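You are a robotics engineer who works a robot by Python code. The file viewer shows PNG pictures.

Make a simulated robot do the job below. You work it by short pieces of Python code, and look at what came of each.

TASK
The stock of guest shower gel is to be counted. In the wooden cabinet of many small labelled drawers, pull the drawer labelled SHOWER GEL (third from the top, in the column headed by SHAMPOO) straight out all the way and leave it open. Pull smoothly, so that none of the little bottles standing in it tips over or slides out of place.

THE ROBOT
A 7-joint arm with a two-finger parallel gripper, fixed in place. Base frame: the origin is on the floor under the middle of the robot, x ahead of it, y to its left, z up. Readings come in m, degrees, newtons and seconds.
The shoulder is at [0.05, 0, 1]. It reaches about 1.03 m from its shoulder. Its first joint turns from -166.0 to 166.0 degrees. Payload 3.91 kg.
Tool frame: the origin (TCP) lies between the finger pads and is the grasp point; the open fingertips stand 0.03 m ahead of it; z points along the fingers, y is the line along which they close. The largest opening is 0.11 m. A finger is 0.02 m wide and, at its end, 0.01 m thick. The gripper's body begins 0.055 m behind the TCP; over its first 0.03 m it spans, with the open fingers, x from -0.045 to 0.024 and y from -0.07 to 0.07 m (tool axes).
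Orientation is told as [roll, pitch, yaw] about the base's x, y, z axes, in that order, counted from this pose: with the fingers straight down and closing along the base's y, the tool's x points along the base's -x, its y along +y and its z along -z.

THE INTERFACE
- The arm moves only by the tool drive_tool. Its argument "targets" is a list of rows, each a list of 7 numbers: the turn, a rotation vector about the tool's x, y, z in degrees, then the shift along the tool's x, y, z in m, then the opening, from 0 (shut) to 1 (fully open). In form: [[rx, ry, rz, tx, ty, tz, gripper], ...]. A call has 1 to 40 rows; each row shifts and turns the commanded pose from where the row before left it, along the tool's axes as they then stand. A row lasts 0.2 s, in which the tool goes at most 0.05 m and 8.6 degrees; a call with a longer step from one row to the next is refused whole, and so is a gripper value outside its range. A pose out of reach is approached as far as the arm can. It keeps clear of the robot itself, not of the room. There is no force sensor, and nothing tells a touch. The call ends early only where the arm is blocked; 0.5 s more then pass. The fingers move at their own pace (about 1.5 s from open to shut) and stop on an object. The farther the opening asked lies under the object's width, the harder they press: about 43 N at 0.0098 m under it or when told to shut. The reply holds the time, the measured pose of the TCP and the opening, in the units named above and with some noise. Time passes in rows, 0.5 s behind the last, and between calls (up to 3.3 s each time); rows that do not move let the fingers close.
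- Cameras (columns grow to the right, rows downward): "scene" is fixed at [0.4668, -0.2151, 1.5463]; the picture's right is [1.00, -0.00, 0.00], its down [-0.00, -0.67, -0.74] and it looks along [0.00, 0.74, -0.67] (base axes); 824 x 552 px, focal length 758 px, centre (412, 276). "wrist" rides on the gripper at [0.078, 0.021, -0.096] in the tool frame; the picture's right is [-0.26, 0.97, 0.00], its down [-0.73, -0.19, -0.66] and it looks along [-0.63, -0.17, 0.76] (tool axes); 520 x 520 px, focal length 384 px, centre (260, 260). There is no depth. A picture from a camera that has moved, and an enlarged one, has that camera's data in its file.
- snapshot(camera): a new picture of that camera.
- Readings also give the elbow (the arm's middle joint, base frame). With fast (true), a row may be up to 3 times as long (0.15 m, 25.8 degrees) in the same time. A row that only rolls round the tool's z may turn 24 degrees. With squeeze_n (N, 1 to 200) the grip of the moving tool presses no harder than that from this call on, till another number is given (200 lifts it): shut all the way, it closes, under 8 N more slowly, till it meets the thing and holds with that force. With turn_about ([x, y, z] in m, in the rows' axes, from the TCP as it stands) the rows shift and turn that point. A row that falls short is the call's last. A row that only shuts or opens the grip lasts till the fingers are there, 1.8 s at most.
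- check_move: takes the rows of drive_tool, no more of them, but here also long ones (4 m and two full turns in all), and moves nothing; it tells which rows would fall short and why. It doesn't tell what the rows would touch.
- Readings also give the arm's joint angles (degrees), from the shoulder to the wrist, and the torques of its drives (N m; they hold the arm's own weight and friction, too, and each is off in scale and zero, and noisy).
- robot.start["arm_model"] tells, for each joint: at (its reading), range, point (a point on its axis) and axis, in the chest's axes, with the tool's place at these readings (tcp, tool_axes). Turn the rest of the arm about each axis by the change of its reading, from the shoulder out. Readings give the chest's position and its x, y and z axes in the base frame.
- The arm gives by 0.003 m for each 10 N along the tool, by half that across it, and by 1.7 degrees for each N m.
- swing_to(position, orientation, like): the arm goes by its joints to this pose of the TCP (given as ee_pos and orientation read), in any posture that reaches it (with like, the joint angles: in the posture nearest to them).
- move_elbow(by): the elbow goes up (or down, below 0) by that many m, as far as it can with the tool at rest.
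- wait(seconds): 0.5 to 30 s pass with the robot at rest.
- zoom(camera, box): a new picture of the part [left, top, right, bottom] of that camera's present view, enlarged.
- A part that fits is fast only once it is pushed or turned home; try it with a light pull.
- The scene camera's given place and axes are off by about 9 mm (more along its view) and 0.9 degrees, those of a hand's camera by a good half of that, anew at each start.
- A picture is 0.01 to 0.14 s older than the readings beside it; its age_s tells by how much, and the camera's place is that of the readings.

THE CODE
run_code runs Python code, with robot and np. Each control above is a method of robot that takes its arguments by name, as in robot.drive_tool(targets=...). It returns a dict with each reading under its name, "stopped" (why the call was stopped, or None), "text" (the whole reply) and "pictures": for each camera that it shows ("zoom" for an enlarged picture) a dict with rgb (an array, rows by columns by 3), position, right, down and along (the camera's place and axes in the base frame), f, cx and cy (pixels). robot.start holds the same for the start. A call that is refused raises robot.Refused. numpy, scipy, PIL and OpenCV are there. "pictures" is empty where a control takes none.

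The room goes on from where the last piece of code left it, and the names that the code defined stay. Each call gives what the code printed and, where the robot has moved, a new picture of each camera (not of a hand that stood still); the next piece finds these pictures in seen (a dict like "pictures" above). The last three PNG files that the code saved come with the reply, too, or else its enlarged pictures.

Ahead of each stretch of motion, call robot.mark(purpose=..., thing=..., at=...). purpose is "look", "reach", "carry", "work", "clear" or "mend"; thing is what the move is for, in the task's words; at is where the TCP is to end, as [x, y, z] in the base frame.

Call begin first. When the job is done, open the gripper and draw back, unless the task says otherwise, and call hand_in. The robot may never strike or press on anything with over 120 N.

Request:
begin()

```text
The code runs in /workdir/runs/start0.
time: 0.0
ee_pos: [0.1773, 0.5273, 1.1044]
orientation: [0.0, 0.1, 0.0]
width: 0.1102
joint angles: [-75.5, 15.4, 1.1, 92.4, -0.3, 72.2, 76.6]
joint torques: [-0.2, -13.22, -1.42, -7.92, 0.18, -0.23, -0.07]
elbow: [0.0882, 0.144, 1.3924]
chest position: [-0.0002, -0.0004, 1.001]
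chest axes: [[1.0, 0.0004, 0.0], [-0.0004, 1.0, -0.0001], [0.0, 0.0001, 1.0]]
at 0 s; pictures: scene, wrist
```

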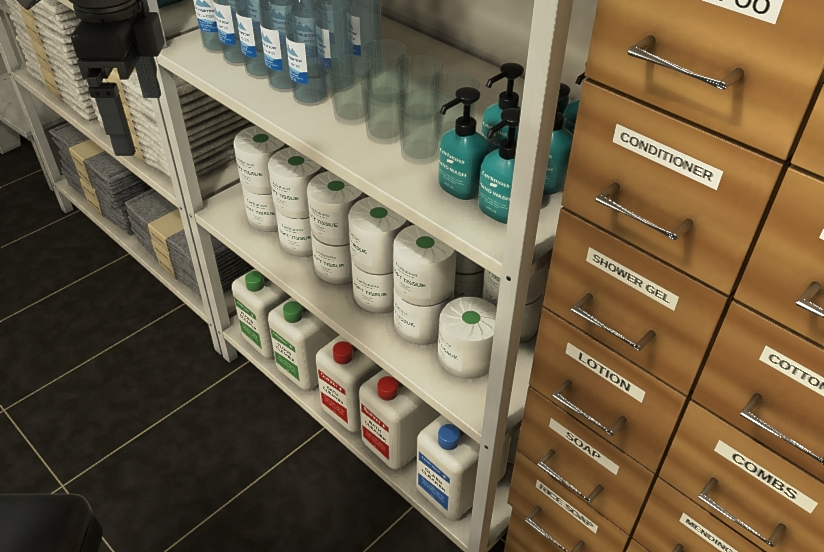

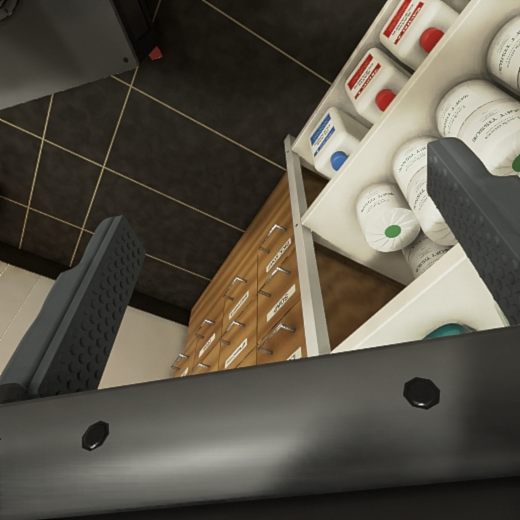

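```python
import json
from PIL import Image
s=robot.start
for k,v in s.items():
    if k!='pictures': print(k, v)
for k,p in s['pictures'].items():
    print(k,{a:b for a,b in p.items() if a!='rgb'})
z=robot.zoom(camera='scene',box=[530,210,730,380])
z2=robot.zoom(camera='scene',box=[480,0,824,552])
z3=robot.zoom(camera='wrist',box=[160,190,330,380])
print({a:b for a,b in z['pictures']['zoom'].items() if a!='rgb'})
```

```text
stopped None
text time: 0.0
ee_pos: [0.1773, 0.5273, 1.1044]
orientation: [0.0, 0.1, 0.0]
width: 0.1102
joint angles: [-75.5, 15.4, 1.1, 92.4, -0.3, 72.2, 76.6]
joint torques: [-0.2, -13.22, -1.42, -7.92, 0.18, -0.23, -0.07]
elbow: [0.0882, 0.144, 1.3924]
chest position: [-0.0002, -0.0004, 1.001]
chest axes: [[1.0, 0.0004, 0.0], [-0.0004, 1.0, -0.0001], [0.0, 0.0001, 1.0]]
time 0.0
ee_pos [0.1773, 0.5273, 1.1044]
orientation [0.0, 0.1, 0.0]
width 0.1102
joint angles [-75.5, 15.4, 1.1, 92.4, -0.3, 72.2, 76.6]
joint torques [-0.2, -13.22, -1.42, -7.92, 0.18, -0.23, -0.07]
elbow [0.0882, 0.144, 1.3924]
chest position [-0.0002, -0.0004, 1.001]
chest axes [[1.0, 0.0004, 0.0], [-0.0004, 1.0, -0.0001], [0.0, 0.0001, 1.0]]
arm_model {'at': [-75.48, 15.35, 1.11, 92.41, -0.31, 72.24, 76.63], 'range': [[-164.0, 164.0], [-84.0, 118.0], [-147.0, 147.0], [2.0, 147.0], [-164.0, 164.0], [-115.0, 115.0], [-172.0, 172.0]], 'point': [[0.05, -0.0001, -0.1798], [0.05, -0.0001, 0.0002], [0.0583, 0.0322, 0.1217], [0.0867, 0.1447, 0.3948], [0.1178, 0.275, 0.3935], [0.1776, 0.527, 0.3105], [0.1776, 0.5271, 0.2405]], 'axis': [[0.0, 0.0001, -1.0], [-0.9681, 0.2506, 0.0], [0.0663, 0.2562, 0.9643], [-0.9726, 0.2324, 0.0051], [0.2198, 0.9267, -0.3049], [-0.973, 0.2308, 0.0], [0.0001, 0.0001, -1.0]], 'slides': [False, False, False, False, False, False, False], 'tcp': [0.1776, 0.5271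, 0.1055], 'tool_axes': [[-1.0, -0.0004, -0.0001], [-0.0004, 1.0, 0.0001], [0.0001, 0.0001, -1.0]]}
scene {'position': array([ 0.4668, -0.2151,  1.5463]), 'right': array([ 1.    , -0.0027,  0.    ]), 'down': array([-0.0018, -0.6737, -0.739 ]), 'along': array([ 0.002 ,  0.739 , -0.6737]), 'f': 758.3, 'cx': 412.0, 'cy': 276.0, 'age_s': 0.124}
wrist {'position': array([0.0996, 0.5479, 1.2021]), 'right': array([2.565e-01, 9.665e-01, 5.000e-04]), 'down': array([ 0.7301, -0.194 ,  0.6552]), 'along': array([ 0.6334, -0.1676, -0.7555]), 'f': 383.6, 'cx': 260.0, 'cy': 260.0, 'age_s': 0.13}
{'position': array([ 0.4668, -0.2151,  1.5463]), 'right': array([ 1.    , -0.0027,  0.    ]), 'down': array([-0.0018, -0.6737, -0.739 ]), 'along': array([ 0.002 ,  0.739 , -0.6737]), 'f': 2462.3, 'cx': -295.9, 'cy': 214.3, 'age_s': 0.124}
at 0 s; pictures: 002_zoom.png, 003_zoom.png, 004_zoom.png
```

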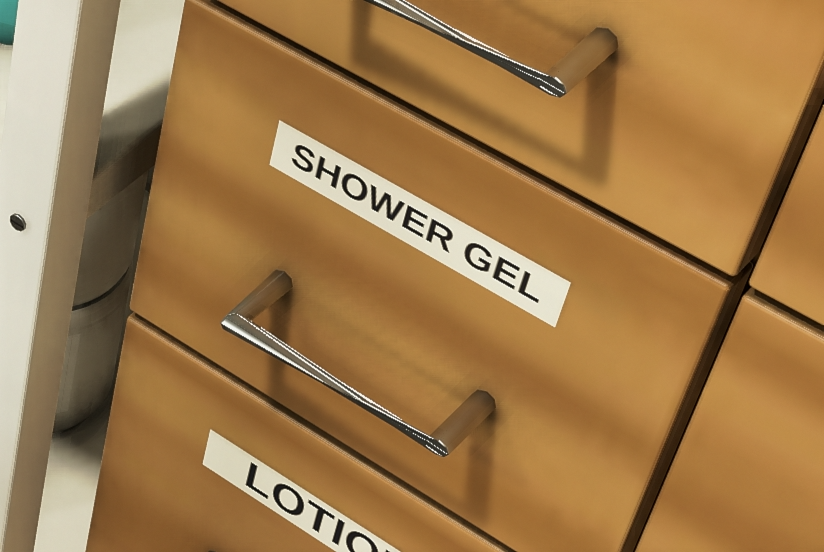

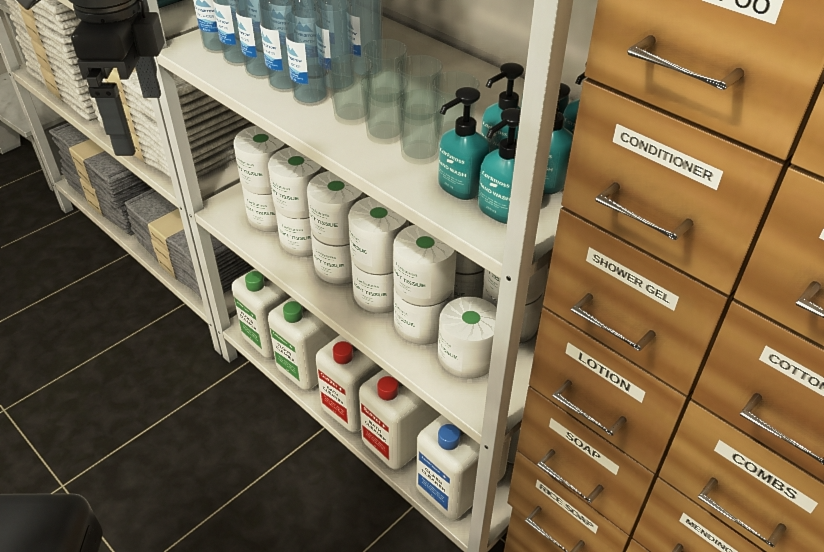

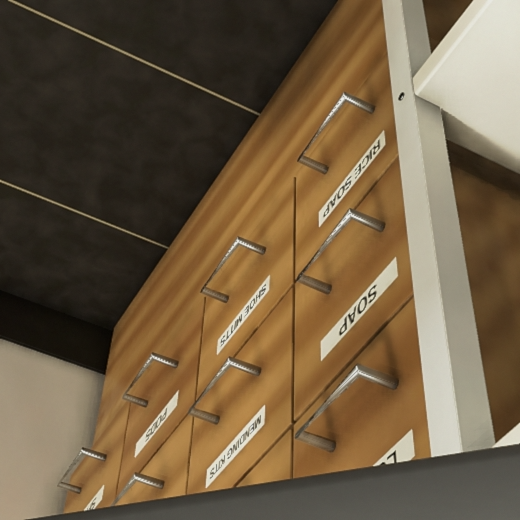

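```python
Z={}
Z['gel']=z['pictures']['zoom']; Z['w1']=z3['pictures']['zoom']
Z['s1']=robot.zoom(camera='scene',box=[490,370,690,504])['pictures']['zoom']
Z['s2']=robot.zoom(camera='scene',box=[490,440,657,552])['pictures']['zoom']
Z['w2']=robot.zoom(camera='wrist',box=[220,210,360,350])['pictures']['zoom']
for k in Z: print(k,{a:b for a,b in Z[k].items() if a!='rgb'})
```

```text
gel {'position': array([ 0.4668, -0.2151,  1.5463]), 'right': array([ 1.    , -0.0027,  0.    ]), 'down': array([-0.0018, -0.6737, -0.739 ]), 'along': array([ 0.002 ,  0.739 , -0.6737]), 'f': 2462.3, 'cx': -295.9, 'cy': 214.3, 'age_s': 0.124}
w1 {'position': array([0.0996, 0.5479, 1.2021]), 'right': array([2.565e-01, 9.665e-01, 5.000e-04]), 'down': array([ 0.7301, -0.194 ,  0.6552]), 'along': array([ 0.6334, -0.1676, -0.7555]), 'f': 1049.9, 'cx': 301.1, 'cy': 191.6, 'age_s': 0.13}
s1 {'position': array([ 0.4668, -0.2151,  1.5463]), 'right': array([ 1.    , -0.0027,  0.    ]), 'down': array([-0.0018, -0.6737, -0.739 ]), 'along': array([ 0.002 ,  0.739 , -0.6737]), 'f': 3123.8, 'cx': -321.3, 'cy': -387.2, 'age_s': 0.124}
s2 {'position': array([ 0.4668, -0.2151,  1.5463]), 'right': array([ 1.    , -0.0027,  0.    ]), 'down': array([-0.0018, -0.6737, -0.739 ]), 'along': array([ 0.002 ,  0.739 , -0.6737]), 'f': 3737.4, 'cx': -384.0, 'cy': -808.3, 'age_s': 0.124}
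w2 {'position': array([0.0996, 0.5479, 1.2021]), 'right': array([2.565e-01, 9.665e-01, 5.000e-04]), 'down': array([ 0.7301, -0.194 ,  0.6552]), 'along': array([ 0.6334, -0.1676, -0.7555]), 'f': 1424.9, 'cx': 148.6, 'cy': 185.7, 'age_s': 0.13}
at 0 s; pictures: 005_zoom.png, 006_zoom.png, 007_zoom.png
```

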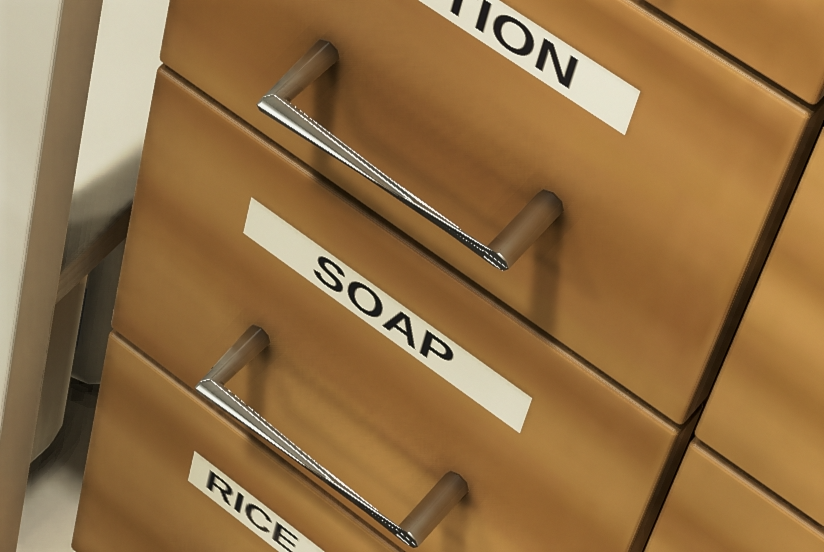

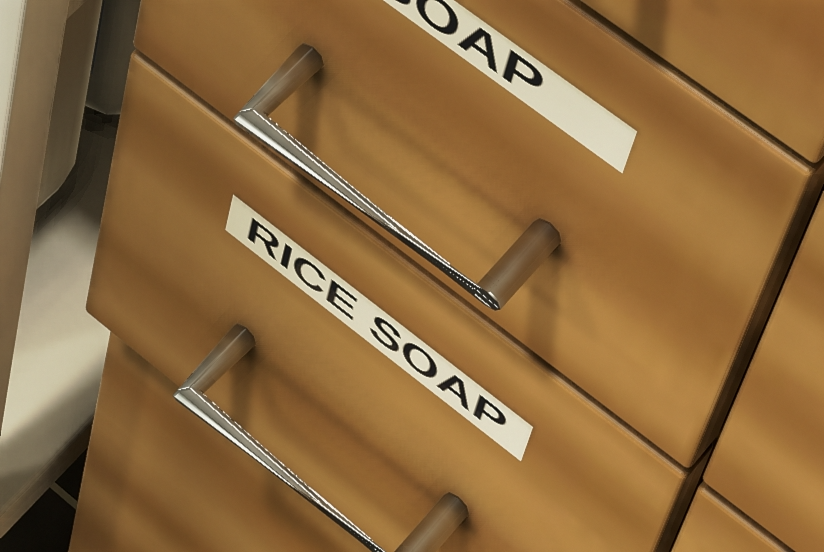

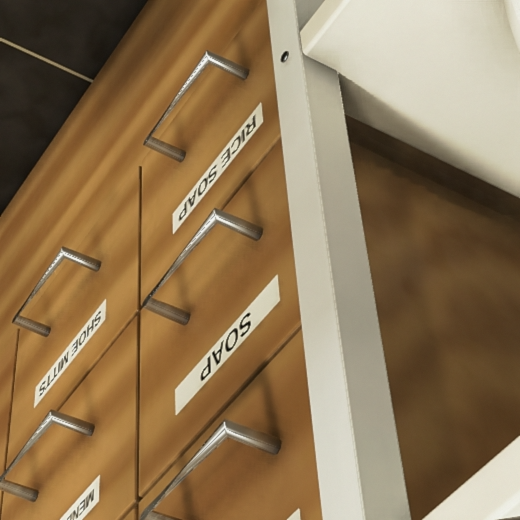

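```python
def ray(p,u,v):
    d=p['along']+p['right']*(u-p['cx'])/p['f']+p['down']*(v-p['cy'])/p['f']
    return np.array(p['position']),d/np.linalg.norm(d)
def tri(*rs):
    A=np.zeros((3,3));b=np.zeros(3)
    for o,d in rs:
        M=np.eye(3)-np.outer(d,d);A+=M;b+=M@o
    x=np.linalg.solve(A,b)
    return x,[round(float(np.linalg.norm(np.cross(x-o,d))),4) for o,d in rs]
def proj(p,x):
    d=np.array(x)-p['position'];zz=d@p['along']
    return np.array([p['cx']+p['f']*(d@p['right'])/zz,p['cy']+p['f']*(d@p['down'])/zz])
np.set_printoptions(precision=4,suppress=True)
pairs={'soapTL':('s1',253,197,280,301),'soapBL':('s1',243,232,277,275),'soapTR':('s1',532,398,176,415),'soapBR':('s1',521,433,175,389),
'riceTL':('s2',233,195,263,123),'riceBL':('s2',225,229,261,102),'riceTR':('s2',532,427,173,235),'riceBR':('s2',521,461,172,215),
'lotHL':('s1',269,103,226,428),'lotBaseL':('s1',327,52,277,446),'soapHL':('s1',206,386,217,215),'soapHR':('s1',408,536,146,303),'soapBaseL':('s1',259,337,259,234),'soapBaseR':('s1',456,484,186,318),
'riceHL':('s2',186,394,208,58),'riceBaseL':('s2',243,336,245,74),'riceBaseR':('s2',454,506,182,156)}
P={}
for k,(c,u,v,u2,v2) in pairs.items():
    P[k],e=tri(ray(Z[c],u,v),ray(Z['w2'],u2,v2));print(k,P[k],e)
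```

```text
soapTL [0.6751 0.4718 0.6367] [0.0007, 0.0007]
soapBL [0.6741 0.4715 0.6166] [0.0009, 0.0009]
soapTR [0.7593 0.3899 0.6337] [0.001, 0.001]
soapBR [0.7592 0.3896 0.6128] [0.0009, 0.0009]
riceTL [0.673  0.4713 0.4759] [0.0022, 0.0022]
riceBL [0.6726 0.4717 0.4547] [0.0019, 0.0019]
riceTR [0.7569 0.3899 0.4728] [0.0023, 0.0023]
riceBR [0.7567 0.3896 0.4522] [0.0022, 0.0022]
lotHL [0.6642 0.4392 0.7303] [0.0004, 0.0004]
lotBaseL [0.6869 0.4616 0.7292] [0.0002, 0.0002]
soapHL [0.6629 0.44   0.5673] [0.0018, 0.0018]
soapHR [0.7264 0.3791 0.5657] [0.0017, 0.0017]
soapBaseL [0.6851 0.4612 0.567 ] [0.0015, 0.0015]
soapBaseR [0.7472 0.4003 0.5649] [0.0015, 0.0015]
riceHL [0.6614 0.4392 0.4075] [0.0029, 0.0029]
riceBaseL [0.6829 0.461  0.4062] [0.0022, 0.0022]
riceBaseR [0.7448 0.4005 0.4038] [0.0024, 0.0024]
at 0 s; pictures: none, as the robot has not moved
```

```python
from scipy.spatial.transform import Rotation as Ro
t=np.array([0.0843,-0.0819,0]);t/=np.linalg.norm(t)
n=np.array([-t[1],t[0],0]) # into the cabinet
print(t,n,{k:round(float(v@n),4) for k,v in P.items()})
dF=np.mean([P[k]@n for k in P if k[4:] in('TL','TR','BL','BR')]); dH=np.mean([P[k]@n for k in ('lotHL','soapHL','soapHR')])
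def onplane(p,u,v,d0,nn=None):
    nn=n if nn is None else nn
    o,d=ray(p,u,v);return o+d*(d0-o@nn)/(d@nn)
g=Z['gel']
HL=onplane(g,232,322,dH);HR=onplane(g,440,446,dH)
print(dF,dH,HL,HR,(HL+HR)/2)
for uv in [(279,120),(270,164),(571,282),(556,327),(131,312),(733,278),(281,281),(484,402)]: 
    x=onplane(g,*uv,dF);print(uv,x,round(x@t,4))
H=(HL+HR)/2
R0=np.diag([-1.,1,-1])
def Rof(r): return Ro.from_euler('xyz',r['orientation'],degrees=True).as_matrix()@R0
Rg=np.column_stack([np.cross([0,0,1],n),[0,0,1],n])
def rows_from(p0,Ra,poses):
    out=[];p=np.array(p0,float);R=Ra
    for q,Rq,gr in poses:
        out.append([*map(float,Ro.from_matrix(R.T@Rq).as_rotvec(degrees=True)),*map(float,R.T@(q-p)),float(gr)]);p=np.array(q);R=Rq
    return out
p0=np.array(s['ee_pos']);Rs=Rof(s)
rows=rows_from(p0,Rs,[(H-0.10*n,Rg,0.4),(H-0.01*n,Rg,0.4),(H-0.2*n,Rg,0.4),(H-0.3*n,Rg,0.4),(H-0.36*n,Rg,0.4),(H-0.42*n,Rg,0.4)])
print(np.array(rows))
print(robot.check_move(targets=rows)['text'])
zz=robot.zoom(camera='scene',box=[20,0,260,170])
zz=robot.zoom(camera='wrist',box=[250,140,470,360])
```

```text
[ 0.7172 -0.6968  0.    ] [0.6968 0.7172 0.    ] {'soapTL': 0.8088, 'soapBL': 0.8079, 'soapTR': 0.8087, 'soapBR': 0.8085, 'riceTL': 0.807, 'riceBL': 0.8069, 'riceTR': 0.8071, 'riceBR': 0.8067, 'lotHL': 0.7778, 'lotBaseL': 0.8097, 'soapHL': 0.7775, 'soapHR': 0.778, 'soapBaseL': 0.8082, 'soapBaseR': 0.8078, 'riceHL': 0.7759, 'riceBaseL': 0.8065, 'riceBaseR': 0.8063}
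0.8077239479178536 0.7777812608303689 [0.6659 0.4375 0.8964] [0.7299 0.3753 0.896 ] [0.6979 0.4064 0.8962]
(279, 120) [0.6774 0.4681 0.9693] 0.1597
(270, 164) [0.6774 0.468  0.9481] 0.1597
(571, 282) [0.7623 0.3855 0.967 ] 0.2781
(556, 327) [0.7623 0.3856 0.9454] 0.2781
(131, 312) [0.6432 0.5012 0.8388] 0.1121
(733, 278) [0.7971 0.3517 1.0012] 0.3266
(281, 281) [0.6876 0.4581 0.8978] 0.174
(484, 402) [0.7507 0.3968 0.8958] 0.2619
[[-85.1473 -34.6131  34.4646  -0.4513  -0.1926   0.2074   0.4   ]
 [  0.       0.       0.      -0.       0.       0.09     0.4   ]
 [  0.       0.       0.      -0.       0.      -0.19     0.4   ]
 [  0.       0.       0.       0.       0.      -0.1      0.4   ]
 [  0.       0.       0.      -0.       0.      -0.06     0.4   ]
 [  0.       0.       0.      -0.       0.      -0.06     0.4   ]]
would fall short: row 5, 6 (row 5: joint 4 at its end (1 is at the shoulder); short by 0.052 m and 0.0 degrees; no clear posture reaches the last pose from here; it does with the tool turned by [0.0, 0.0, 30.0] degrees about the base axes)
at 0 s; pictures: scene, wrist, 009_zoom.png, 010_zoom.png
```

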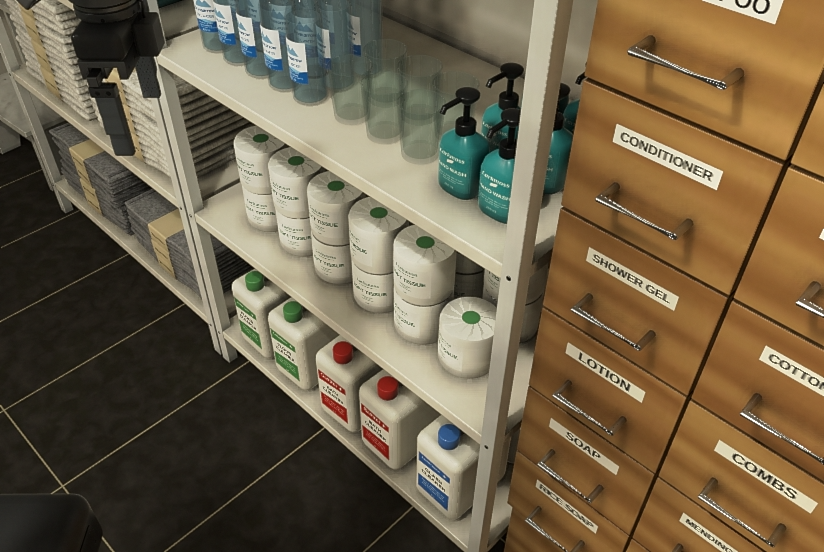

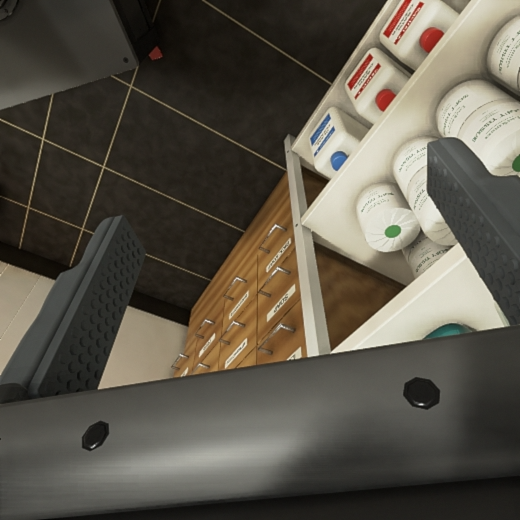

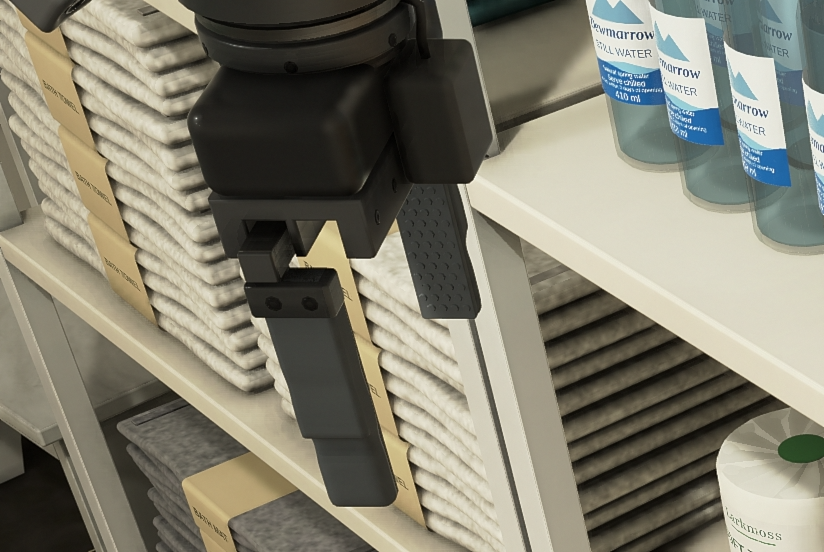

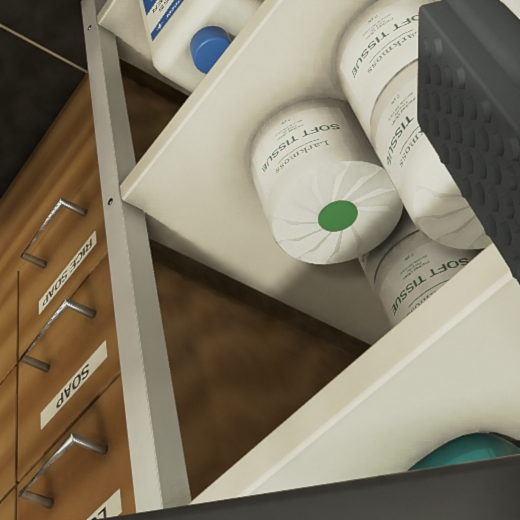

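```python
S=s['pictures']['scene'];W=s['pictures']['wrist']
x,e=tri(ray(S,486,447),ray(W,296.7,225.4));print('screw',x,e,x@n,x@t)
sc=onplane(S,509,279,x@n);print('top screw',sc)
def onz(p,u,v,z0):
    o,d=ray(p,u,v);return o+d*(z0-o[2])/d[2]
for uv in [(165,55),(505,265),(385,15),(440,47),(490,72)]:
    q=onz(S,*uv,sc[2]+0.012);print(uv,q,q@n,q@t)
q=onplane(zz['pictures']['zoom'],370,345,0.112,t);print('side seen to',q,q@n)
for yaw,pit in [(0,0),(10,0),(15,0),(20,0),(0,15),(10,10),(0,-10)]:
    Rt=Ro.from_rotvec([0,0,yaw],degrees=True).as_matrix()@Ro.from_rotvec(-pit*t,degrees=True).as_matrix()@Rg
    ds=[0.10,0.01,0.2,0.3,0.33,0.36,0.39,0.42,0.45,0.48]
    rows=rows_from(p0,Rs,[(H-d*n,Rt,0.4) for d in ds])
    print(yaw,pit,Rt[:,2],robot.check_move(targets=rows)['text'][:220])
```

```text
screw [0.5887 0.499  0.5262] [0.0021, 0.0021] 0.7681593667477612 0.07454529630121533
top screw [0.5922 0.4956 0.8929]
(165, 55) [0.0145 1.095  0.9049] 0.7955247135945999 -0.7526456602196236
(505, 265) [0.5874 0.509  0.9049] 0.774362078875929 0.06666234474059675
(385, 15) [0.4163 1.27   0.9049] 1.2010134184613914 -0.5863370610331646
(440, 47) [0.523  1.1264 0.9049] 1.1723622227337034 -0.4098217354252863
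(490, 72) [0.6091 1.0274 0.9049] 1.1612988504195079 -0.279044305334738
side seen to [0.8689 0.7336 0.5017] 1.1316466965647183
0 0 [0.6968 0.7172 0.    ] would fall short: row 5, 6, 7, 8, 9, 10 (row 5: joint 4 at its end (1 is at the shoulder); short by 0.022 m and 0.0 degrees; no clear posture reaches the last pose from here; it does with the tool turned by [0.0, 0.0, 30
10 0 [0.5617 0.8273 0.    ] would fall short: row 6, 7, 8, 9, 10 (row 6: joint 4 at its end (1 is at the shoulder); short by 0.014 m and 0.0 degrees; no clear posture reaches the last pose from here; it does with the tool turned by [0.0, 0.0, 30.0]
15 0 [0.4874 0.8732 0.    ] would fall short: row 7, 8, 9, 10 (row 7: joint 4 at its end (1 is at the shoulder); short by 0.019 m and 0.0 degrees; no clear posture reaches the last pose from here; it does with the tool turned by [0.0, 0.0, 15.0] de
20 0 [0.4095 0.9123 0.    ] would fall short: row 8, 9, 10 (row 8: joint 4 at its end (1 is at the shoulder); short by 0.017 m and 0.0 degrees; no clear posture reaches the last pose from here; it does with the tool turned by [0.0, 0.0, 15.0] degre
0 15 [ 0.6731  0.6928 -0.2588] would fall short: row 5, 6, 7, 8, 9, 10 (row 5: joint 4 at its end (1 is at the shoulder); short by 0.032 m and 0.0 degrees; no clear posture reaches the last pose from here)
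10 10 [ 0.5532  0.8148 -0.1736] would fall short: row 6, 7, 8, 9, 10 (row 6: joint 4 at its end (1 is at the shoulder); short by 0.028 m and 0.0 degrees; no clear posture reaches the last pose from here; it does with the tool turned by [3.0, 4.0, 30.0]
0 -10 [0.6862 0.7063 0.1736] would fall short: row 6, 7, 8, 9, 10 (row 6: joint 4 at its end (1 is at the shoulder); short by 0.028 m and 0.0 degrees; no clear posture reaches the last pose from here; it does with the tool turned by [-4.0, -4.0, 30.
at 0 s; pictures: scene, wrist
```

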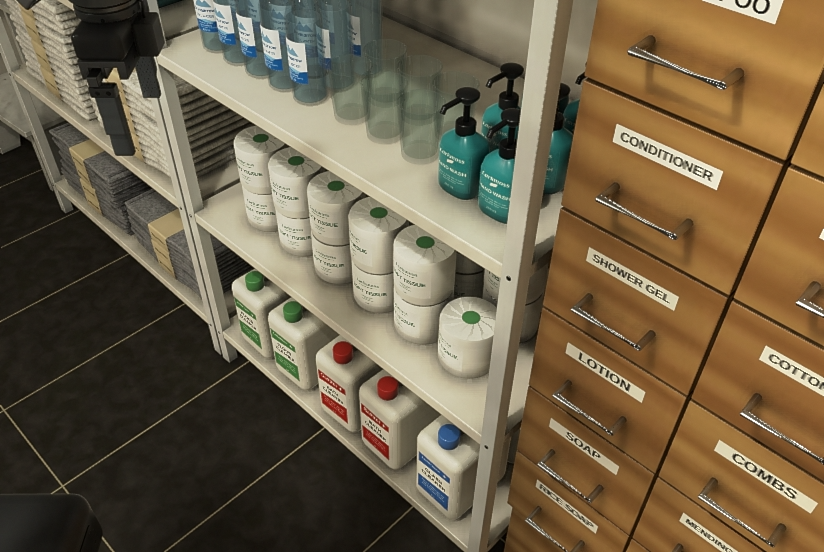

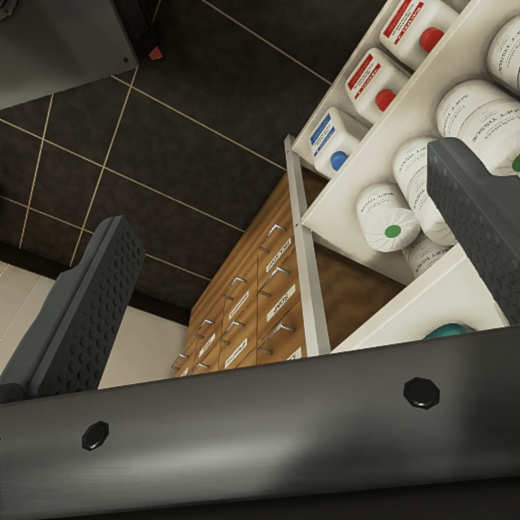

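```python
from scipy.spatial.transform import Slerp
Rt=Ro.from_rotvec([0,0,20],degrees=True).as_matrix()@Rg
a=Rt[:,2]
pre=H-0.085*a
ctrl=pre-0.12*a+np.array([0,0,0.02])
N=22
sl=Slerp([0,1],Ro.from_matrix([Rs,Rt]))
poses=[]
for i in range(1,N+1):
    u=(1-np.cos(np.pi*i/N))/2
    q=(1-u)**2*p0+2*u*(1-u)*ctrl+u*u*pre
    poses.append((q,sl(u).as_matrix(),1-0.55*u))
rows=rows_from(p0,Rs,poses)
A=np.array(rows);print(np.linalg.norm(A[:,:3],axis=1).max(),np.linalg.norm(A[:,3:6],axis=1).max(),pre)
c=robot.check_move(targets=rows);print(c['text'])
```

```text
6.584431987246216 0.052084110684290696 [0.6631 0.3288 0.8962]
every row is in reach
at 0 s; pictures: scene, wrist
```

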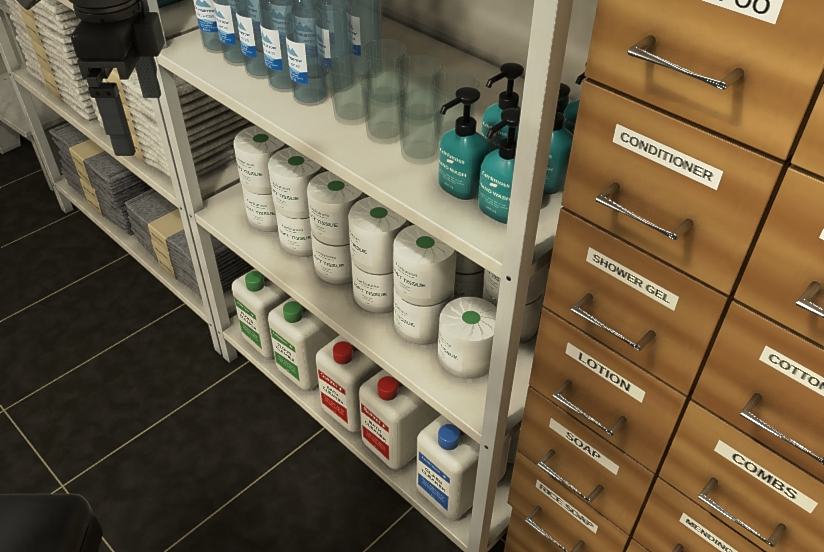

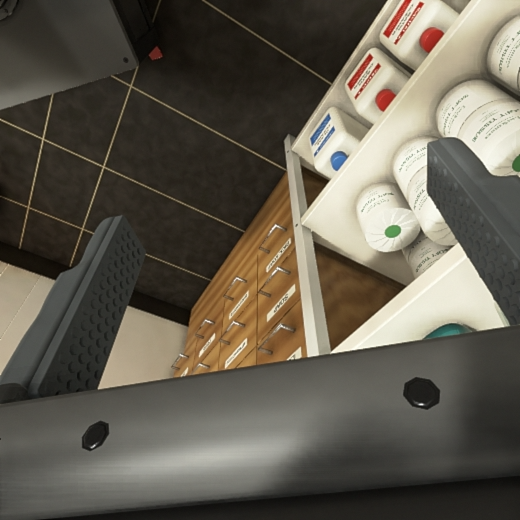

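```python
N=25
poses=[]
for i in range(1,N+1):
    u=(1-np.cos(np.pi*i/N))/2
    q=(1-u)**2*p0+2*u*(1-u)*ctrl+u*u*pre
    poses.append((q,sl(u).as_matrix(),1-0.55*u))
rows=rows_from(p0,Rs,poses)
robot.mark(purpose='reach',thing='handle of the SHOWER GEL drawer',at=[float(v) for v in pre])
r=robot.drive_tool(targets=rows);print(r['text']);print(pre,Ro.from_matrix(Rt@R0.T).as_euler('xyz',degrees=True))
r1=r;cp=pre.copy()
```

```text
time: 5.7
ee_pos: [0.662, 0.3286, 0.8962]
orientation: [90.1, -0.2, -24.2]
width: 0.0498
joint angles: [-7.7, 49.8, 9.2, 105.9, 123.6, 70.0, -73.9]
joint torques: [-0.31, -19.59, 0.15, -4.45, 0.46, 1.29, 0.06]
elbow: [0.3903, 0.0511, 1.2418]
joints allow a turn about the tool's z of: [350.0, -140.0]
chest position: [-0.0001, -0.0004, 1.001]
chest axes: [[1.0, 0.0004, -0.0001], [-0.0004, 1.0, 0.0], [0.0001, 0.0, 1.0]]
[0.6631 0.3288 0.8962] [ 90.       0.     -24.1727]
at 6 s; pictures: scene, wrist
```

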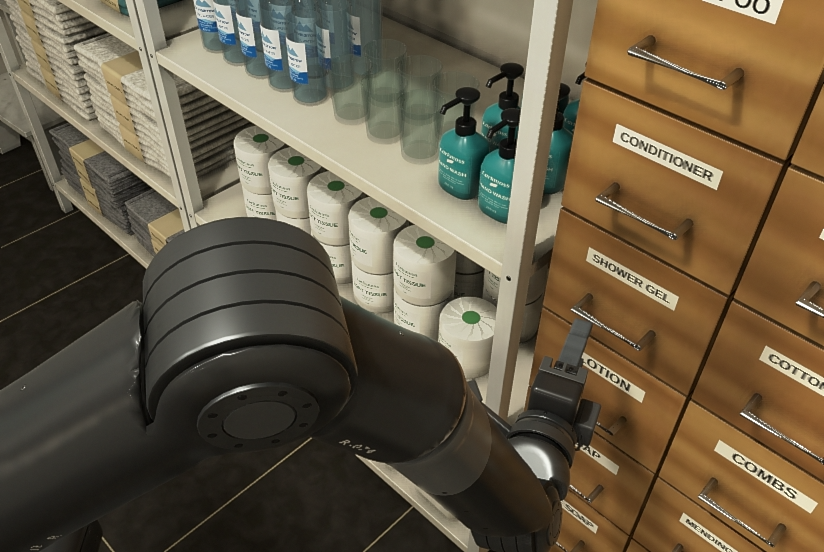

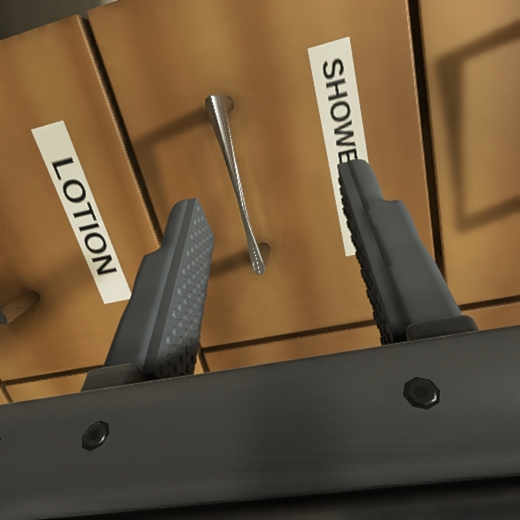

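```python
W1=seen['wrist'];S1=seen['scene']
print({a:b for a,b in W1.items() if a!='rgb'})
Z['wa']=robot.zoom(camera='wrist',box=[170,20,430,280])['pictures']['zoom']
Z['wb']=robot.zoom(camera='wrist',box=[0,80,260,340])['pictures']['zoom']
Z['sa']=robot.zoom(camera='scene',box=[510,240,720,380])['pictures']['zoom']
print(proj(W1,HL),proj(W1,HR))
Rm=Rof(r1);pm=np.array(r1['ee_pos'])
for sy in (1,-1):
  for sx in (1,-1):
    q=pm+Rm@np.array([sx*0.01,sy*0.025,0.03]);print(sx,sy,proj(Z['wa'],q),proj(Z['sa'],q))
```

```text
{'position': array([0.5527, 0.2738, 0.9184]), 'right': array([ 0.2349, -0.1077,  0.966 ]), 'down': array([ 0.3958, -0.8971, -0.1963]), 'along': array([ 0.8878,  0.4285, -0.1681]), 'f': 383.6, 'cx': 260.0, 'cy': 260.0, 'age_s': 0.111}
[233.0527  45.0132] [277.0158 229.0032]
1 1 [291.648  291.6251] [306.934  403.0213]
-1 1 [309.1196 382.6641] [376.5845 424.1558]
1 -1 [ 29.4333 355.145 ] [281.1286 517.9311]
-1 -1 [ 67.0466 436.1142] [347.9156 539.0488]
at 6 s; pictures: 024_zoom.png, 025_zoom.png, 026_zoom.png
```

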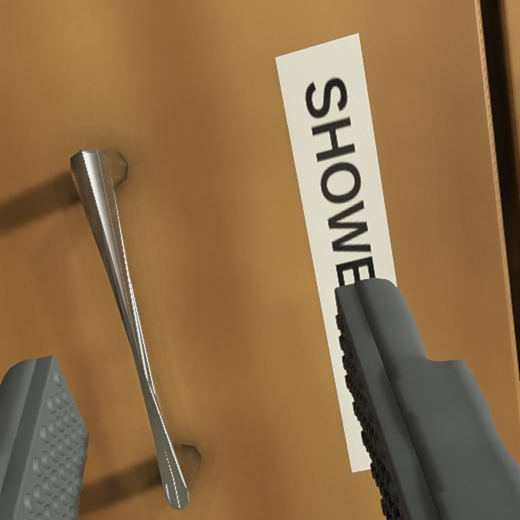

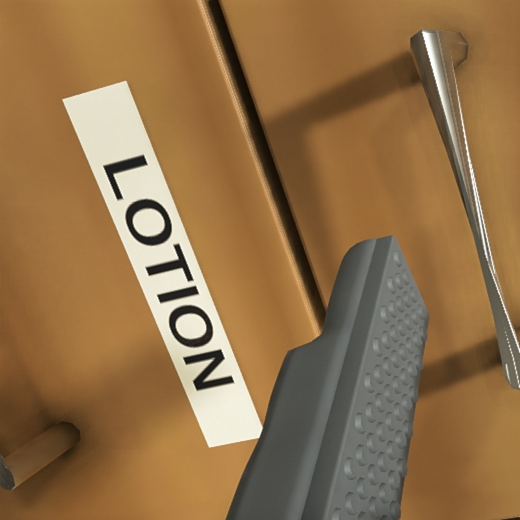

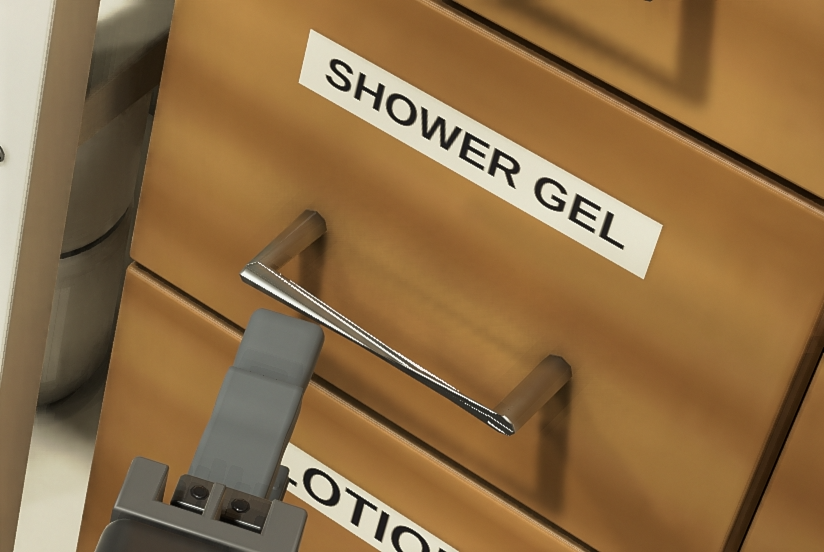

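```python
from scipy.optimize import least_squares
obs=[]
def lab(k,c,cam,u,v): obs.append((('L',k,c),cam,u,v))
for c,uv in dict(TL=(279,120),BL=(270,164),TR=(571,282),BR=(556,327)).items(): lab(0,c,'gel',*uv)
for c,uv in dict(TL=(310,29),BL=(299,83),TR=(663,225),BR=(645,279)).items(): lab(0,c,'sa',*uv)
lab(1,'TL','gel',210,429);lab(1,'BL','gel',203,464);lab(1,'TR','s1',640,91);lab(1,'BR','s1',626,135)
for k,(c,u,v,u2,v2) in pairs.items():
    if k[4:] in('TL','TR','BL','BR'):
        kk=2 if k[:4]=='soap' else 3
        lab(kk,k[4:],c,u,v);lab(kk,k[4:],'w2',u2,v2)
lab(0,'TL','wa',359,33);lab(0,'BL','wa',275,57);lab(0,'BR','wa',352,472)
lab(1,'TL','wb',127,81);lab(1,'BL','wb',62,99);lab(1,'BR','wb',209,447)
Z['S']=S;Z['W']=W
lab(-1,'TL','S',618,124);lab(-1,'BL','S',613,146);lab(-1,'TR','S',723,170);lab(-1,'BR','S',716,190)
obs+=[(('H',0,-1),'wa',89,166),(('H',0,1),'wa',177,497),(('H',0,-1),'sa',251,271),(('H',0,1),'sa',504,424),
(('H',1,-1),'s1',269,103),(('H',1,1),'s1',498,259),(('H',1,-1),'w2',226,428),(('H',2,-1),'s1',206,386),(('H',2,1),'s1',408,536),(('H',2,-1),'w2',217,215),(('H',2,1),'w2',146,303),(('H',3,-1),'s2',186,394),(('H',3,-1),'w2',208,58)]
T0=(np.array([0.1775,0.5272,1.105]),R0);T1=(pm,Rt)
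obs+=[(('F',1,(0.01,0.025,0.03)),'wa',336,288),(('F',1,(0.01,-0.025,0.03)),'wb',392,236),(('F',1,(-0.01,-0.025,0.03)),'wb',429,316),
(('F',0,(0.01,-0.055,0.03)),'W',121,215),(('F',0,(-0.01,-0.055,0.03)),'W',146,257),(('F',0,(0.01,0.055,0.03)),'W',428,143),(('F',0,(-0.01,0.055,0.03)),'W',427,190),
(('F',1,(0,0.032,0.03)),'sa',291,318),(('F',0,(0,-0.062,0.03)),'S',124.6,155.8),(('F',0,(0,0.055,0.03)),'S',151.7,97.9)]
camT={'w2':T0,'W':T0,'w1':T0,'wa':T1,'wb':T1}
def fix(p,x,T=None):
    q=dict(p)
    if T is None: dR=Ro.from_rotvec(x[0:3]).as_matrix();dp=x[3:6]
    else: dR=Ro.from_rotvec(T[1]@x[6:9]).as_matrix();dp=T[1]@x[9:12]
    for k in('right','down','along'):q[k]=dR@p[k]
    q['position']=p['position']+dp
    return q
def pt(o,x):
    th,dF_,t0,z0,pi_,hw,hh,hz,hs,so,ftip=x[12:23]
    tt=np.array([np.cos(th),np.sin(th),0]);nn=np.array([-tt[1],tt[0],0]);up=np.array([0,0,1.])
    if o[0]=='L': return nn*dF_+tt*(t0+hw*(1 if o[2][1]=='R' else -1))+up*(z0-pi_*o[1]+hh*(1 if o[2][0]=='T' else -1))
    if o[0]=='H': return nn*(dF_-so)+tt*(t0+hs*o[2])+up*(z0-pi_*o[1]+hz)
    T=(T0,T1)[o[1]];return T[0]+T[1]@(np.array(o[2])+[0,0,ftip])
def res(x,pr=False):
    out=[]
    for o,c,u,v in obs:
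        p=fix(Z[c],x,camT.get(c));f0=383.6 if c in camT else 758.3
        e=(proj(p,pt(o,x))-[u,v])*f0/p['f']
        sg={'L':0.4,'H':1.0,'F':2.5}[o[0]]
        if pr:print(o,c,e)
        out+=list(e/sg)
    out+=list(x[0:3]/np.radians(0.7))+list(x[3:6]/0.008)+list(x[6:9]/np.radians(0.4))+list(x[9:12]/0.004)+[x[22]/0.001]
    return np.array(out)
x0=np.r_[np.zeros(12),np.radians(-44.2),0.808,0.219,0.957,0.161,0.059,0.0105,-0.06,0.044,0.03,0]
sol=least_squares(res,x0,x_scale=0.01);X=sol.x;res(X,True)
cov=np.linalg.inv(sol.jac.T@sol.jac);sd=np.sqrt(np.diag(cov))
print(np.degrees(X[:3]),X[3:6],np.degrees(X[6:9]),X[9:12]);print(np.degrees(X[12]),np.degrees(sd[12]),X[13:],sd[13:],sol.cost)
H2=(pt(('H',0,-1),X)+pt(('H',0,1),X))/2;print(H2,H, Rt.T@(H2-pm))
```

```text
('L', 0, 'TL') gel [0.4638 0.2129]
('L', 0, 'BL') gel [0.0892 0.6336]
('L', 0, 'TR') gel [ 0.0067 -0.2668]
('L', 0, 'BR') gel [-0.3282 -0.0548]
('L', 0, 'TL') sa [0.5145 0.1236]
('L', 0, 'BL') sa [0.1717 0.3325]
('L', 0, 'TR') sa [ 0.0186 -0.4178]
('L', 0, 'BR') sa [-0.3483 -0.1097]
('L', 1, 'TL') gel [0.3308 0.0029]
('L', 1, 'BL') gel [0.0052 0.2425]
('L', 1, 'TR') s1 [ 0.1834 -0.5235]
('L', 1, 'BR') s1 [-0.2644 -0.2808]
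('L', 2, 'TL') s1 [-0.3298  0.0151]
('L', 2, 'TL') w2 [-0.0155  0.1057]
('L', 2, 'BL') s1 [0.0908 0.4306]
('L', 2, 'BL') w2 [ 0.0995 -0.1176]
('L', 2, 'TR') s1 [ 0.1149 -0.3969]
('L', 2, 'TR') w2 [-0.0731  0.3256]
('L', 2, 'BR') s1 [-0.2872 -0.1676]
('L', 2, 'BR') w2 [0.0722 0.0635]
('L', 3, 'TL') s2 [-0.0165  0.039 ]
('L', 3, 'TL') w2 [-0.0558 -0.118 ]
('L', 3, 'BL') s2 [-0.0499  0.4968]
('L', 3, 'BL') w2 [-0.0397  0.089 ]
('L', 3, 'TR') s2 [ 0.1971 -0.2077]
('L', 3, 'TR') w2 [-0.0985 -0.0321]
('L', 3, 'BR') s2 [-0.0815  0.0237]
('L', 3, 'BR') w2 [ 0.0754 -0.2322]
('L', 0, 'TL') wa [ 0.3676 -0.2452]
('L', 0, 'BL') wa [-0.2907  0.2598]
('L', 0, 'BR') wa [-0.366   0.1811]
('L', 1, 'TL') wb [ 0.0541 -0.3142]
('L', 1, 'BL') wb [-0.1315  0.2673]
('L', 1, 'BR') wb [0.3329 0.1097]
('L', -1, 'TL') S [-0.8784  0.5706]
('L', -1, 'BL') S [ 0.0024 -3.1378]
('L', -1, 'TR') S [-0.0357  1.6692]
('L', -1, 'BR') S [0.3438 0.4715]
('H', 0, -1) wa [-0.2479 -0.933 ]
('H', 0, 1) wa [ 0.3098 -0.2614]
('H', 0, -1) sa [1.1663 0.5312]
('H', 0, 1) sa [-0.3031 -0.114 ]
('H', 1, -1) s1 [0.5418 0.1199]
('H', 1, 1) s1 [-0.1516  0.0397]
('H', 1, -1) w2 [ 0.3521 -0.0962]
('H', 2, -1) s1 [0.3702 0.253 ]
('H', 2, 1) s1 [-0.0543  0.5004]
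('H', 2, -1) w2 [-0.1913  0.1451]
('H', 2, 1) w2 [-0.2931 -0.1142]
('H', 3, -1) s2 [0.0474 0.4169]
('H', 3, -1) w2 [ 0.012  -0.3154]
('F', 1, (0.01, 0.025, 0.03)) wa [-4.3486  0.9943]
('F', 1, (0.01, -0.025, 0.03)) wb [-1.4543  0.1464]
('F', 1, (-0.01, -0.025, 0.03)) wb [-1.2249  2.603 ]
('F', 0, (0.01, -0.055, 0.03)) W [ 4.2325 -1.6803]
('F', 0, (-0.01, -0.055, 0.03)) W [ 2.5938 -4.2572]
('F', 0, (0.01, 0.055, 0.03)) W [ 0.7562 -1.3728]
('F', 0, (-0.01, 0.055, 0.03)) W [0.6063 2.8561]
('F', 1, (0, 0.032, 0.03)) sa [-1.6111  2.5095]
('F', 0, (0, -0.062, 0.03)) S [-0.0112 -0.9427]
('F', 0, (0, 0.055, 0.03)) S [-1.0416  1.035 ]
[-0.6512 -0.6185 -0.6304] [ 0.0038 -0.0054 -0.009 ] [0.0647 0.127  0.0342] [-0.0025 -0.0056  0.0057]
-44.91773154979852 0.1637444780675098 [ 0.8208  0.2277  0.9357  0.1689  0.0597  0.0112 -0.0609  0.0446  0.0315
 -0.0005] [0.0013 0.0024 0.0003 0.0006 0.0002 0.0001 0.0005 0.0003 0.0007 0.0008] 71.69358814630027
[0.7185 0.3981 0.8748] [0.6979 0.4064 0.8962] [-0.0231 -0.0214  0.0866]
at 6 s; pictures: none, as the robot has not moved
```

```python
obs=[o for o in obs if not(o[0][0]=='L' and o[0][1]==-1)]
# tool poses consistent with the hand camera's data
Mrel=np.array([R0.T@W[k] for k in('right','down','along')]).T
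Mrel=(Mrel+np.array([Rm.T@W1[k] for k in('right','down','along')]).T)/2
def Tof(p):
    Rr=Ro.from_matrix(np.array([p[k] for k in('right','down','along')]).T@np.linalg.inv(Mrel)).as_matrix()
    return (p['position']-Rr@np.array([0.078,0.021,-0.096]),Rr)
T0=Tof(W);T1=Tof(W1);print(T0[0],T1[0],pm)
camT={'w2':T0,'W':T0,'w1':T0,'wa':T1,'wb':T1}
sol=least_squares(res,X,x_scale=0.01);X=sol.x
print(res(X)[-33:-13].reshape(-1,2)*2.5)
print(np.degrees(X[:3]),X[3:6],np.degrees(X[6:9]),X[9:12]);print(np.degrees(X[12]),X[13:],sol.cost)
H2=(pt(('H',0,-1),X)+pt(('H',0,1),X))/2;print(H2, Rt.T@(H2-pm))
```

```text
[0.1776 0.5271 1.106 ] [0.6633 0.3293 0.8976] [0.662  0.3286 0.8962]
[[-2.7161  0.067 ]
 [ 1.6392 -1.1585]
 [ 1.433   1.0366]
 [ 1.9049 -0.3744]
 [ 0.6077 -2.9883]
 [-1.1111 -0.7341]
 [-0.9272  3.6274]
 [-1.5166  1.9101]
 [-0.7667 -1.1299]
 [-1.8254  0.5126]]
[-0.8756 -0.5099 -0.4679] [ 0.0078 -0.0032 -0.0057] [0.1004 0.2093 0.0291] [-0.0028 -0.0048  0.005 ]
-44.92647736061124 [ 0.8215  0.228   0.9365  0.1698  0.06    0.0111 -0.0612  0.0447  0.0315
 -0.0007] 15.414696809641379
[0.7193 0.3983 0.8753] [-0.0237 -0.0209  0.087 ]
at 6 s; pictures: none, as the robot has not moved
```

```python
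th=X[12];t=np.array([np.cos(th),np.sin(th),0]);n=np.array([-t[1],t[0],0])
G=H2-0.013*a
st=np.array([0.6626,0.3290,0.8967])
c1=G-0.045*a
N=8;poses=[]
for i in range(1,N+1):
    u=(1-np.cos(np.pi*i/N))/2
    poses.append(((1-u)**2*st+2*u*(1-u)*c1+u*u*G,Rt,0.45-0.12*u))
rows=rows_from(st,Rt,poses)
robot.mark(purpose='reach',thing='handle of the SHOWER GEL drawer',at=[float(v) for v in G])
r2=robot.drive_tool(targets=rows);print(r2['text'],G)
Z['wc']=robot.zoom(camera='wrist',box=[110,60,410,360])['pictures']['zoom']
Z['sb']=robot.zoom(camera='scene',box=[510,240,720,380])['pictures']['zoom']
```

```text
time: 7.7
ee_pos: [0.7155, 0.385, 0.8764]
orientation: [90.1, -0.2, -23.9]
width: 0.0369
joint angles: [-12.1, 57.3, 9.4, 91.8, 124.4, 64.7, -69.8]
joint torques: [-0.57, -21.36, 0.43, -5.0, 0.43, 1.33, -0.02]
elbow: [0.4139, 0.0834, 1.1943]
joints allow a turn about the tool's z of: [260.0, -140.0]
chest position: [-0.0001, -0.0004, 1.001]
chest axes: [[1.0, 0.0004, -0.0001], [-0.0004, 1.0, -0.0001], [0.0001, 0.0001, 1.0]] [0.7139 0.3864 0.8753]
at 8 s; pictures: scene, wrist, 028_zoom.png, 029_zoom.png
```

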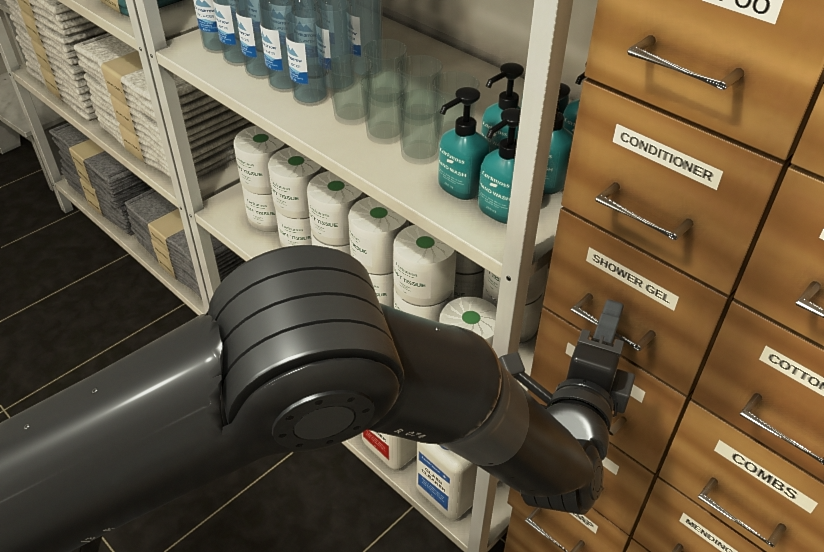

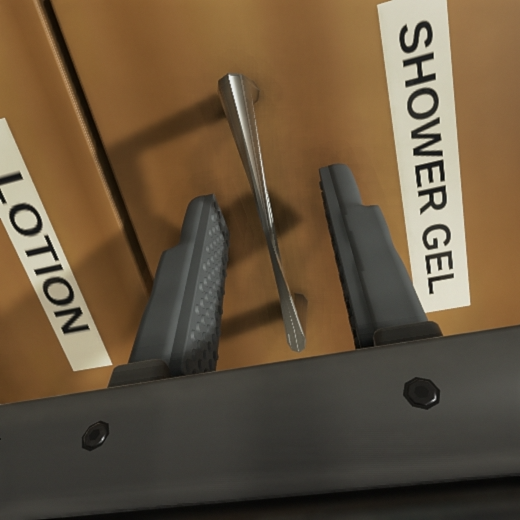

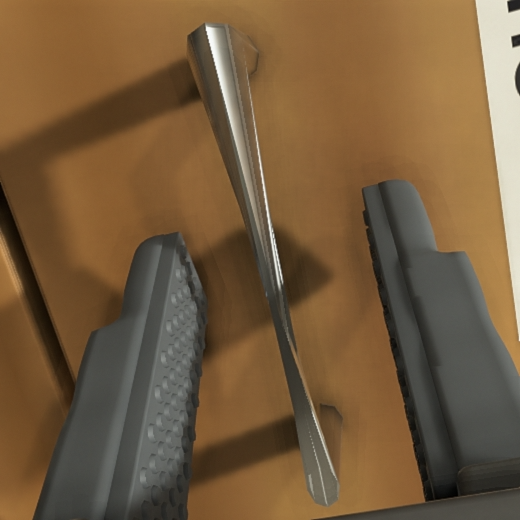

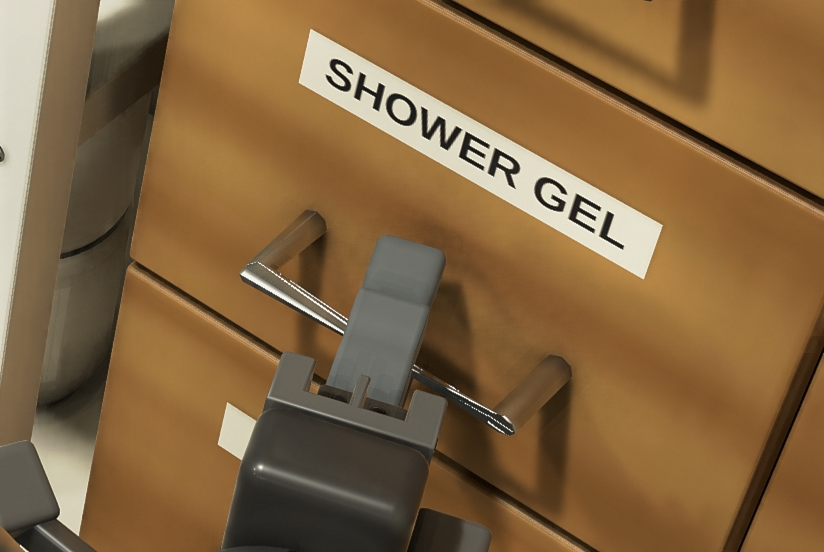

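```python
W2=seen['wrist'];Z['W2']=W2;T2=Tof(W2);camT['W2']=T2;camT['wc']=T2
new=[(('L',0,'BL'),'W2',377.5,4),(('L',0,'TR'),'W2',470,305),(('L',1,'BR'),'W2',74.5,371),(('L',1,'TL'),'W2',5,118),(('H',0,-1),'wc',212,42),(('H',0,1),'wc',322,488)]
for o,c,u,v in new: print(o,proj(fix(Z[c],X,T2),pt(o,X)),u,v)
obs+=new
sol=least_squares(res,X,x_scale=0.01);X=sol.x
print(np.degrees(X[:3]),X[3:6],np.degrees(X[6:9]),X[9:12]);print(np.degrees(X[12]),X[13:],sol.cost)
H3=(pt(('H',0,-1),X)+pt(('H',0,1),X))/2;print(H3,T2[0],T2[1].T@(H3-T2[0]))
th=X[12];t=np.array([np.cos(th),np.sin(th),0]);n=np.array([-t[1],t[0],0])
ds=[0.1,0.2,0.3,0.33,0.36,0.39,0.42]
print(robot.check_move(targets=rows_from(G,Rt,[(G-d*n,Rt,0.33) for d in ds]))['text'])
```

```text
('L', 0, 'BL') [376.3207   0.8414] 377.5 4
('L', 0, 'TR') [469.0268 301.7149] 470 305
('L', 1, 'BR') [ 73.0486 368.0288] 74.5 371
('L', 1, 'TL') [  3.7644 113.8249] 5 118
('H', 0, -1) [211.8316  36.9538] 212 42
('H', 0, 1) [321.9826 482.0528] 322 488
[-0.6558 -0.6076 -0.5645] [ 0.0084 -0.0011 -0.0112] [ 0.0483 -0.2894  0.0394] [-0.0025 -0.0047  0.0096]
-45.19220919524423 [ 0.8245  0.2244  0.9365  0.168   0.0596  0.011  -0.061   0.0447  0.0308
  0.0017] 52.444759011677625
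[0.7212 0.4001 0.8755] [0.716  0.3846 0.8762] [ 0.0015 -0.0007  0.0163]
every row is in reach
at 8 s; pictures: scene, wrist
```

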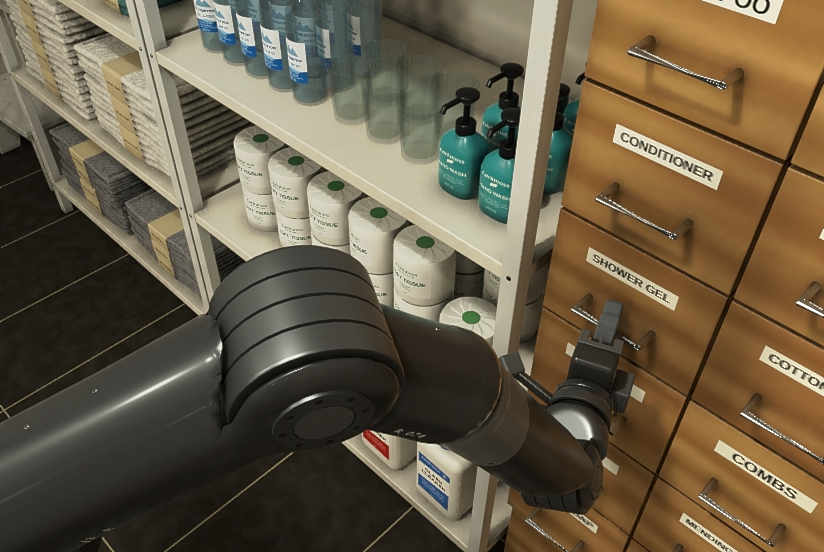

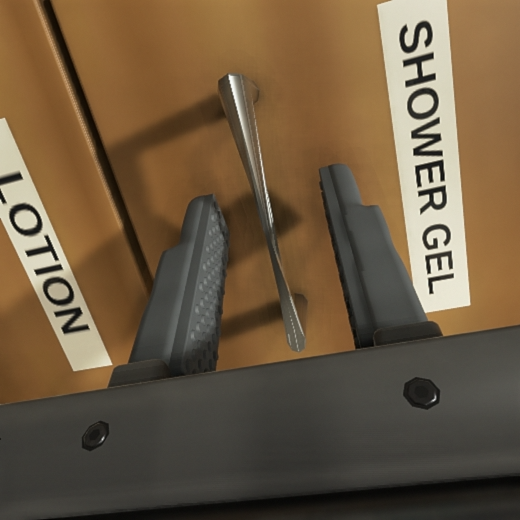

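```python
th=np.radians(-45.05);t=np.array([np.cos(th),np.sin(th),0]);n=np.array([-t[1],t[0],0])
robot.mark(purpose='reach',thing='handle of the SHOWER GEL drawer',at=[float(v) for v in G])
r3=robot.drive_tool(targets=[[0,0,0,0,0,0,0]],squeeze_n=40);print(r3['text'])
Z['wd']=robot.zoom(camera='wrist',box=[110,60,410,360])['pictures']['zoom']
```

```text
time: 9.5
ee_pos: [0.7141, 0.385, 0.8749]
orientation: [90.0, 0.0, -24.0]
width: 0.0098
joint angles: [-12.1, 57.3, 9.4, 92.0, 124.5, 64.6, -69.9]
joint torques: [0.2, -27.8, 2.37, -8.63, 0.91, 4.53, 0.02]
elbow: [0.4139, 0.0834, 1.1943]
joints allow a turn about the tool's z of: [260.0, -140.0]
chest position: [0.0001, -0.0003, 1.001]
chest axes: [[1.0, 0.0004, -0.0004], [-0.0004, 1.0, -0.0002], [0.0004, 0.0002, 1.0]]
at 10 s; pictures: scene, wrist, 034_zoom.png
```

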